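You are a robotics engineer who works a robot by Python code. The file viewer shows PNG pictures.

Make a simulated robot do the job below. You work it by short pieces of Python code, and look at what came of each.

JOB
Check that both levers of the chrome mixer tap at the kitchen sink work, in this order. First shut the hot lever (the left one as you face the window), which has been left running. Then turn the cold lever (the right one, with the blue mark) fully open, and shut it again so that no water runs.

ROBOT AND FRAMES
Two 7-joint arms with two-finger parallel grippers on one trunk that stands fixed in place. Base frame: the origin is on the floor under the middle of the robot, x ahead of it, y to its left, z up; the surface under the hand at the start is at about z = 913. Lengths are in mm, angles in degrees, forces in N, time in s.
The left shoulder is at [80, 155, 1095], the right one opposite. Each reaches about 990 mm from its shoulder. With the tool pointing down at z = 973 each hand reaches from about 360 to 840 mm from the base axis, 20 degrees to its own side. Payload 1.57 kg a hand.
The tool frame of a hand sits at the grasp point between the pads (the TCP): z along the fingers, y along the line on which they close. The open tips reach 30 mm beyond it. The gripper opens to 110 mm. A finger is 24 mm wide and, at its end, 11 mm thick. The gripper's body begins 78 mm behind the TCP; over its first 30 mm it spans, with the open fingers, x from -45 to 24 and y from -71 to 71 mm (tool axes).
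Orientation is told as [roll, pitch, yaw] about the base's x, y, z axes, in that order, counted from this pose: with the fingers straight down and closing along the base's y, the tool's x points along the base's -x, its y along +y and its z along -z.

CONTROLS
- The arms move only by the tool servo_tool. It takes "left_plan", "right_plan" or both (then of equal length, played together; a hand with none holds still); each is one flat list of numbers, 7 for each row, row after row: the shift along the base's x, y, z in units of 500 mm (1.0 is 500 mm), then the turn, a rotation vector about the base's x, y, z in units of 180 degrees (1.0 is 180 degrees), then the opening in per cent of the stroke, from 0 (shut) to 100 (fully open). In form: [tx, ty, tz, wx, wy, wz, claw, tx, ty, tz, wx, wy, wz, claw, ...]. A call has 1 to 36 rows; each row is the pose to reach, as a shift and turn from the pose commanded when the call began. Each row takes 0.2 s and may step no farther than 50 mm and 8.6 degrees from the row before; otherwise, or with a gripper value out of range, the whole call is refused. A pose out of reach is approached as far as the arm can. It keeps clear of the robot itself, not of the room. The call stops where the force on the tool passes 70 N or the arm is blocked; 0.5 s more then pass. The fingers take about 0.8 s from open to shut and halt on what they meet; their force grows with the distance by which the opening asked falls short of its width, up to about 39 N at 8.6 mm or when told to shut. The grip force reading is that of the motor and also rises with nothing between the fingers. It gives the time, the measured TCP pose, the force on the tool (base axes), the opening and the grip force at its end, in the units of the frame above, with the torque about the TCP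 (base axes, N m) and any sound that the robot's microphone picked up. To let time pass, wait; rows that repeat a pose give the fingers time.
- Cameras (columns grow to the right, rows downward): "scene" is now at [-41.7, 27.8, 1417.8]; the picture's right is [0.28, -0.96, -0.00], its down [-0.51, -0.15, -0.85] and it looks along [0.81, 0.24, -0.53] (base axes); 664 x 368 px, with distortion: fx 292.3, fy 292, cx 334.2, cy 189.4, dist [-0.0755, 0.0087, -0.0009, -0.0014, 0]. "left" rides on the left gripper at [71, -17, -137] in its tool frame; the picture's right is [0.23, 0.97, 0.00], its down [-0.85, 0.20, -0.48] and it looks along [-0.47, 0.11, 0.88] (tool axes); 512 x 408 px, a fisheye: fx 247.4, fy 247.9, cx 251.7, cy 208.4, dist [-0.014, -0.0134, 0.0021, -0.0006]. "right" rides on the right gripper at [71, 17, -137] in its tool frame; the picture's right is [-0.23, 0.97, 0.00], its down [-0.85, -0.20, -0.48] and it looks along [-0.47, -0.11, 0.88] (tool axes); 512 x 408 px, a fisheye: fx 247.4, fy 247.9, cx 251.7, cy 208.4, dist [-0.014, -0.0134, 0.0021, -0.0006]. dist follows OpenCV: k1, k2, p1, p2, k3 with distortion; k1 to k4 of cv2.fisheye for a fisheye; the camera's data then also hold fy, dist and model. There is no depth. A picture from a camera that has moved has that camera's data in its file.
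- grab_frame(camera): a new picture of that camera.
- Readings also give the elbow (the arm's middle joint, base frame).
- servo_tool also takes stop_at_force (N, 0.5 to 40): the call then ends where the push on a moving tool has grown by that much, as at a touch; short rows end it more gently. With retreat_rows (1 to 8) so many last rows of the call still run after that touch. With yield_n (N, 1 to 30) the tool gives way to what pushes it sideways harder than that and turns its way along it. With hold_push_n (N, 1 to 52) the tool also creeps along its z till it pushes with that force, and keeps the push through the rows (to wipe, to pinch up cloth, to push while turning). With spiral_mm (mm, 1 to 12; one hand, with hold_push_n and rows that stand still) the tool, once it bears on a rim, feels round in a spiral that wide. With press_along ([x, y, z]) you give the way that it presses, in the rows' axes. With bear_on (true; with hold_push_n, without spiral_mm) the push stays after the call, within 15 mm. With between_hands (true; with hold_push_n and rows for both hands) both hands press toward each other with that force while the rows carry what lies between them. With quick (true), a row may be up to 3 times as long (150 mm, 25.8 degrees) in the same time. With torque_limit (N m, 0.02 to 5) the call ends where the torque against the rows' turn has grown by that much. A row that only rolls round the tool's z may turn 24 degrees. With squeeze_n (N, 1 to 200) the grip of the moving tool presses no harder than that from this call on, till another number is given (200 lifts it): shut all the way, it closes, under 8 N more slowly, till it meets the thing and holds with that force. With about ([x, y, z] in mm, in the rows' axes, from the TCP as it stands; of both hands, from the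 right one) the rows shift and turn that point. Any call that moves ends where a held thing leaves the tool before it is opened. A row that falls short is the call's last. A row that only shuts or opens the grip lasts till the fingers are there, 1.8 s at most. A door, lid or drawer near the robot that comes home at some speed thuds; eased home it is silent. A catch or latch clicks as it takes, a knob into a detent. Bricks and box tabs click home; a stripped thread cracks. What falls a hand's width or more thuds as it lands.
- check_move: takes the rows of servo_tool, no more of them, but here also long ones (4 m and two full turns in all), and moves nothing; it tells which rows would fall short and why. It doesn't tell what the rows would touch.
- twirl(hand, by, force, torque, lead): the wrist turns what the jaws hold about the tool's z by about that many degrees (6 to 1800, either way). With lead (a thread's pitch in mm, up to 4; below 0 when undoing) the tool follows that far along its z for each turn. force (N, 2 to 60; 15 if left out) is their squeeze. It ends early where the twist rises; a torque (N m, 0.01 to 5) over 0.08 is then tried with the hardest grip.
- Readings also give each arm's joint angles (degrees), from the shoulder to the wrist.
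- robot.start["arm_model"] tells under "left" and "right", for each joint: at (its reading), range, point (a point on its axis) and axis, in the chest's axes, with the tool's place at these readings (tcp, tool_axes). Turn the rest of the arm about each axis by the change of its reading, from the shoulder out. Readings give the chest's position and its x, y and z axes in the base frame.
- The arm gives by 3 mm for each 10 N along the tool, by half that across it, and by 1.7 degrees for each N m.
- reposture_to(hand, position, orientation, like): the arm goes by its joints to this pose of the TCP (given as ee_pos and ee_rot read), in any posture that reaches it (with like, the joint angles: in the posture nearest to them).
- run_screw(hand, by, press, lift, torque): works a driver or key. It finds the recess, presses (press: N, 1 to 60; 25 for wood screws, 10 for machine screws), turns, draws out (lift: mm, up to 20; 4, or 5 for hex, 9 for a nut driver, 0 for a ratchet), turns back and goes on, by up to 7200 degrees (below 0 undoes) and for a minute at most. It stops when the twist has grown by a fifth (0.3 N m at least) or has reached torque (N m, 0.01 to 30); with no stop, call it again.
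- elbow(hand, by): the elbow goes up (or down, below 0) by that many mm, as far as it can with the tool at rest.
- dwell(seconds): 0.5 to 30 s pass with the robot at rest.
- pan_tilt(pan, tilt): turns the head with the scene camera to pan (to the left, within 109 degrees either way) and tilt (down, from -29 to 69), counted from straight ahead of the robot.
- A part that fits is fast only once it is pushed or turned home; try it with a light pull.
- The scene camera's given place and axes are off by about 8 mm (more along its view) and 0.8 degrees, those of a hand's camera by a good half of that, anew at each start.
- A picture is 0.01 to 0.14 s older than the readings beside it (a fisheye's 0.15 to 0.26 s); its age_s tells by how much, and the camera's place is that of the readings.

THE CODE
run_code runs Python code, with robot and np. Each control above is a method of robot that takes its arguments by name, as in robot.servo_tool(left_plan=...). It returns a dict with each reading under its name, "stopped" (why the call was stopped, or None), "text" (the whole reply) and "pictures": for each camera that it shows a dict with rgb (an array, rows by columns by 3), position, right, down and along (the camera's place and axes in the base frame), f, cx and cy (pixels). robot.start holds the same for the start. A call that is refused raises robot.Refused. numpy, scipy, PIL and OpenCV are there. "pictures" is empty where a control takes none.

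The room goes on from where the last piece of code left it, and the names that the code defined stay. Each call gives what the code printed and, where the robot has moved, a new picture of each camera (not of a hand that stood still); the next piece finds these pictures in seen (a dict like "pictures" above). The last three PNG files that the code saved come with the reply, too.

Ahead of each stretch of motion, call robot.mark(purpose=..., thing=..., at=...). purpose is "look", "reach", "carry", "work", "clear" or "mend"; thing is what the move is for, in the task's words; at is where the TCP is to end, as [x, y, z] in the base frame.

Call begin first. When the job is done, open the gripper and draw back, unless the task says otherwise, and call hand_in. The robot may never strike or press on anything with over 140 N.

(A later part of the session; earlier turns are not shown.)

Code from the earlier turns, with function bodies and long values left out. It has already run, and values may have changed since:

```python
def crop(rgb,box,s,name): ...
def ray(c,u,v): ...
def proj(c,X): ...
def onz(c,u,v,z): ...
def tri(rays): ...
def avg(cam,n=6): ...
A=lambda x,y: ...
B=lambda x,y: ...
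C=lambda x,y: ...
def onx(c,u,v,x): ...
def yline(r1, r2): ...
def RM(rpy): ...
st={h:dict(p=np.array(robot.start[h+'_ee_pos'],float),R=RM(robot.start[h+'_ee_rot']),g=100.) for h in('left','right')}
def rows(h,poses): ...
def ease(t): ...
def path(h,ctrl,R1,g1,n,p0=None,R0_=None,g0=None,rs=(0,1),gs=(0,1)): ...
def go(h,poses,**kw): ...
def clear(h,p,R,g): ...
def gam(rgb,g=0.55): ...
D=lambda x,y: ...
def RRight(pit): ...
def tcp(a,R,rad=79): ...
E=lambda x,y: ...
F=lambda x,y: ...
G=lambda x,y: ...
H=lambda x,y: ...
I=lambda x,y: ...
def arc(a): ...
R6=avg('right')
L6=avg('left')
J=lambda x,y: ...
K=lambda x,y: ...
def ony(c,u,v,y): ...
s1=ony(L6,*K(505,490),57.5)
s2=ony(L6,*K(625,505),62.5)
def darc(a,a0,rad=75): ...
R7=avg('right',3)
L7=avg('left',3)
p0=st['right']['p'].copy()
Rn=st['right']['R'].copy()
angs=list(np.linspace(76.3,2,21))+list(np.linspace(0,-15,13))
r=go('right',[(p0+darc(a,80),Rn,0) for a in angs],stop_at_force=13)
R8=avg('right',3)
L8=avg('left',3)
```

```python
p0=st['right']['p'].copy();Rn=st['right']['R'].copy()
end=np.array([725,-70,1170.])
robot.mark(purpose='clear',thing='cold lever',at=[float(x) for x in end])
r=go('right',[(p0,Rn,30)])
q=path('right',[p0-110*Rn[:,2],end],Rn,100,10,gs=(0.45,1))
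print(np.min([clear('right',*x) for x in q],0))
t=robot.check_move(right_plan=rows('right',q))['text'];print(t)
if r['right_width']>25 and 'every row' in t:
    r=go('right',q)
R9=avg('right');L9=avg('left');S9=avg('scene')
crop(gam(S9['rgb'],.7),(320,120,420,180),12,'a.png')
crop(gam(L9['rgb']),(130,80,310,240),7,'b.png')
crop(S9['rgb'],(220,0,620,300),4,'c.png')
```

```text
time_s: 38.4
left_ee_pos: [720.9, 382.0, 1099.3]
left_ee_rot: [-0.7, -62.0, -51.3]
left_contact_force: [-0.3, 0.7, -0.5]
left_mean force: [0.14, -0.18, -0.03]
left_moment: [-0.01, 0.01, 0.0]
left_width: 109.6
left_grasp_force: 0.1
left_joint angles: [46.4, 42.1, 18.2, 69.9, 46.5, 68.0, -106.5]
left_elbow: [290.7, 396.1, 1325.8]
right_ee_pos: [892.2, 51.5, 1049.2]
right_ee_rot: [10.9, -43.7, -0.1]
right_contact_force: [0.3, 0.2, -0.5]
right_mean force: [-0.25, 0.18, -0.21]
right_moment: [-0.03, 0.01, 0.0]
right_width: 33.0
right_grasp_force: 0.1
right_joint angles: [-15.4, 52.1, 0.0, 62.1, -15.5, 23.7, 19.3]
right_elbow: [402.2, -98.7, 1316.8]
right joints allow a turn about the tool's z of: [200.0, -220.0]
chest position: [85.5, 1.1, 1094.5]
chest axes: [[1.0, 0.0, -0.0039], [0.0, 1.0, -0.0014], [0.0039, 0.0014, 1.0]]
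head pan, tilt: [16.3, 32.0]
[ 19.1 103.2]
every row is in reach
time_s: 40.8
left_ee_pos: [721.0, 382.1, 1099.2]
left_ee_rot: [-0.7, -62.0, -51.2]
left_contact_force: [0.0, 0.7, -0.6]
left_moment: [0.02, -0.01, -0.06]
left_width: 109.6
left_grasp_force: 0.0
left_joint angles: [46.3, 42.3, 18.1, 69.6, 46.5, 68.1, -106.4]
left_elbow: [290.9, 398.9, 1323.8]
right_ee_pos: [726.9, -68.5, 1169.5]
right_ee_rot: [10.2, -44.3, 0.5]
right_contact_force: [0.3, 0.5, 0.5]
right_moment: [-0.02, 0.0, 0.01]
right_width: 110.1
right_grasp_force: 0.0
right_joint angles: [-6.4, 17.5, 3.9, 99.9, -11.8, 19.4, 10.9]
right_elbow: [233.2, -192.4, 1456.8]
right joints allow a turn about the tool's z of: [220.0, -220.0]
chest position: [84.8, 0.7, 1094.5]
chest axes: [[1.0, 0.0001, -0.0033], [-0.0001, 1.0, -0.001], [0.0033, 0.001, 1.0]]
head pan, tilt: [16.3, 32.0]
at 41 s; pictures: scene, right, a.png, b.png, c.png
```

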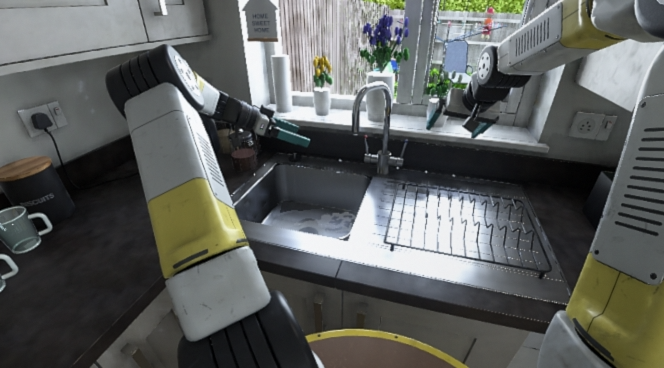

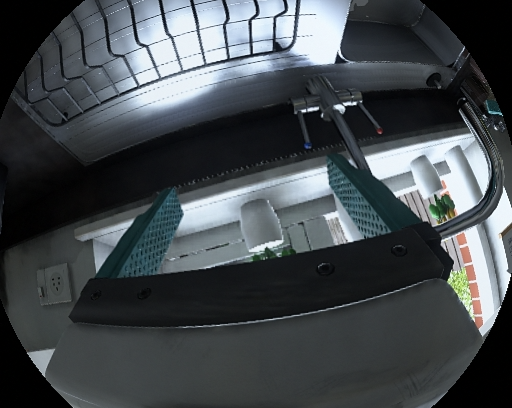

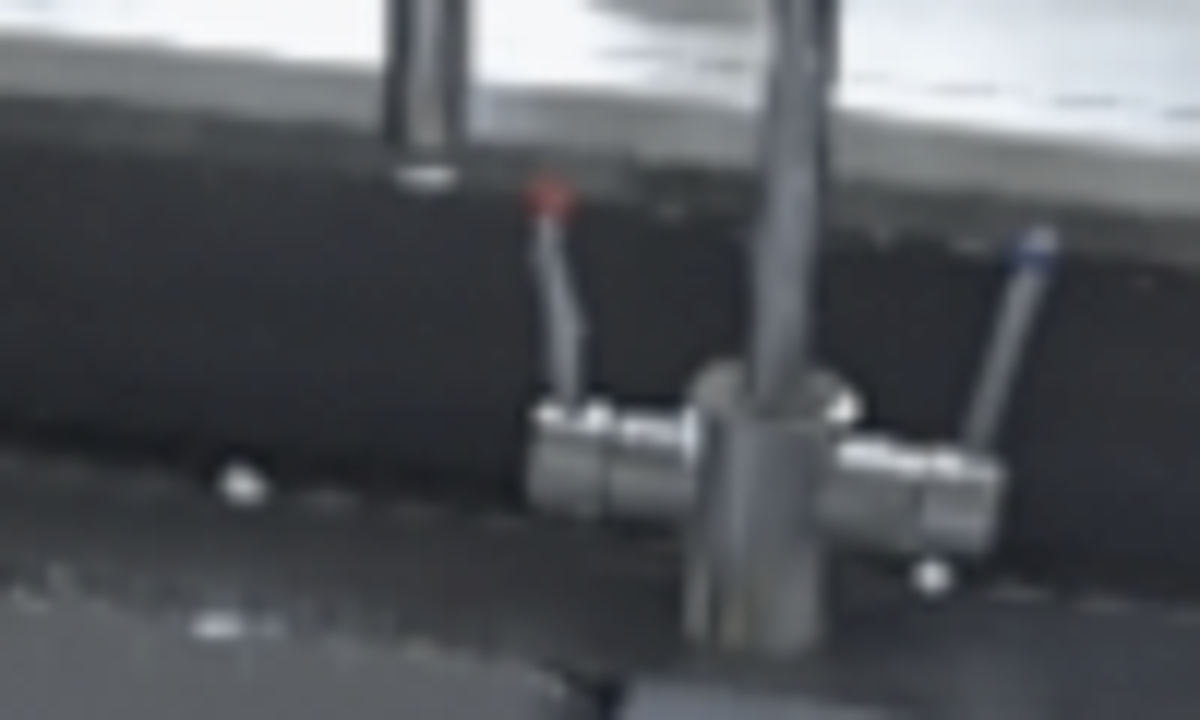

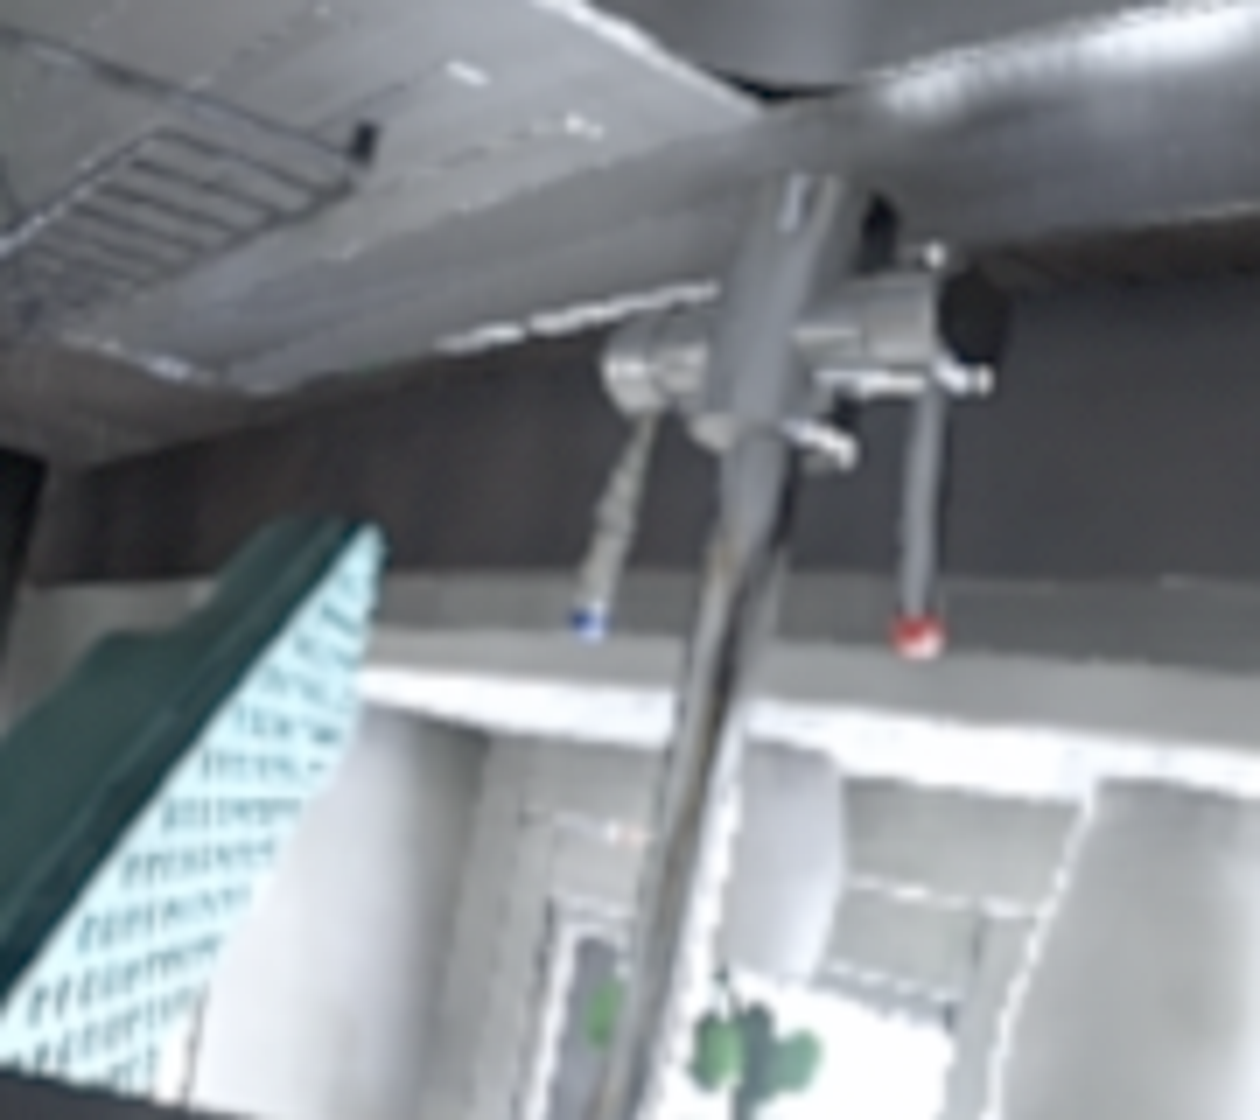

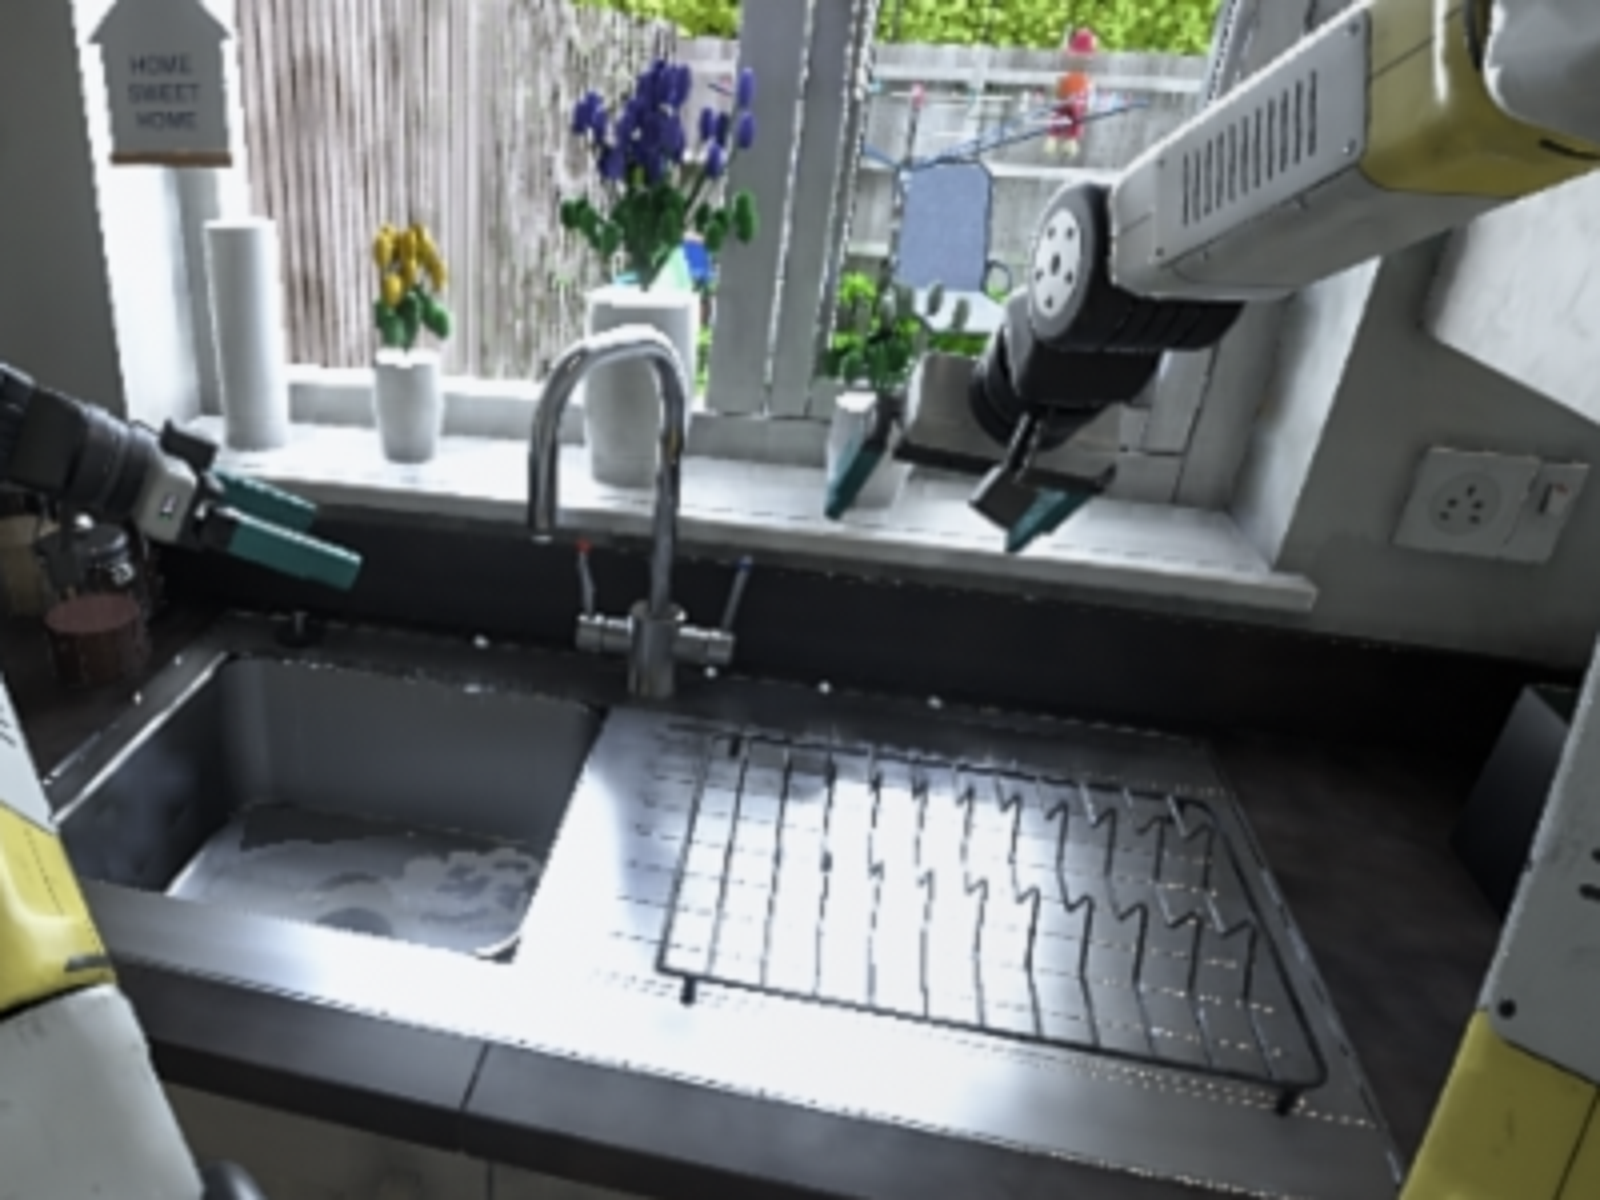

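Request:
hand_in()

```text
Handed in.
```

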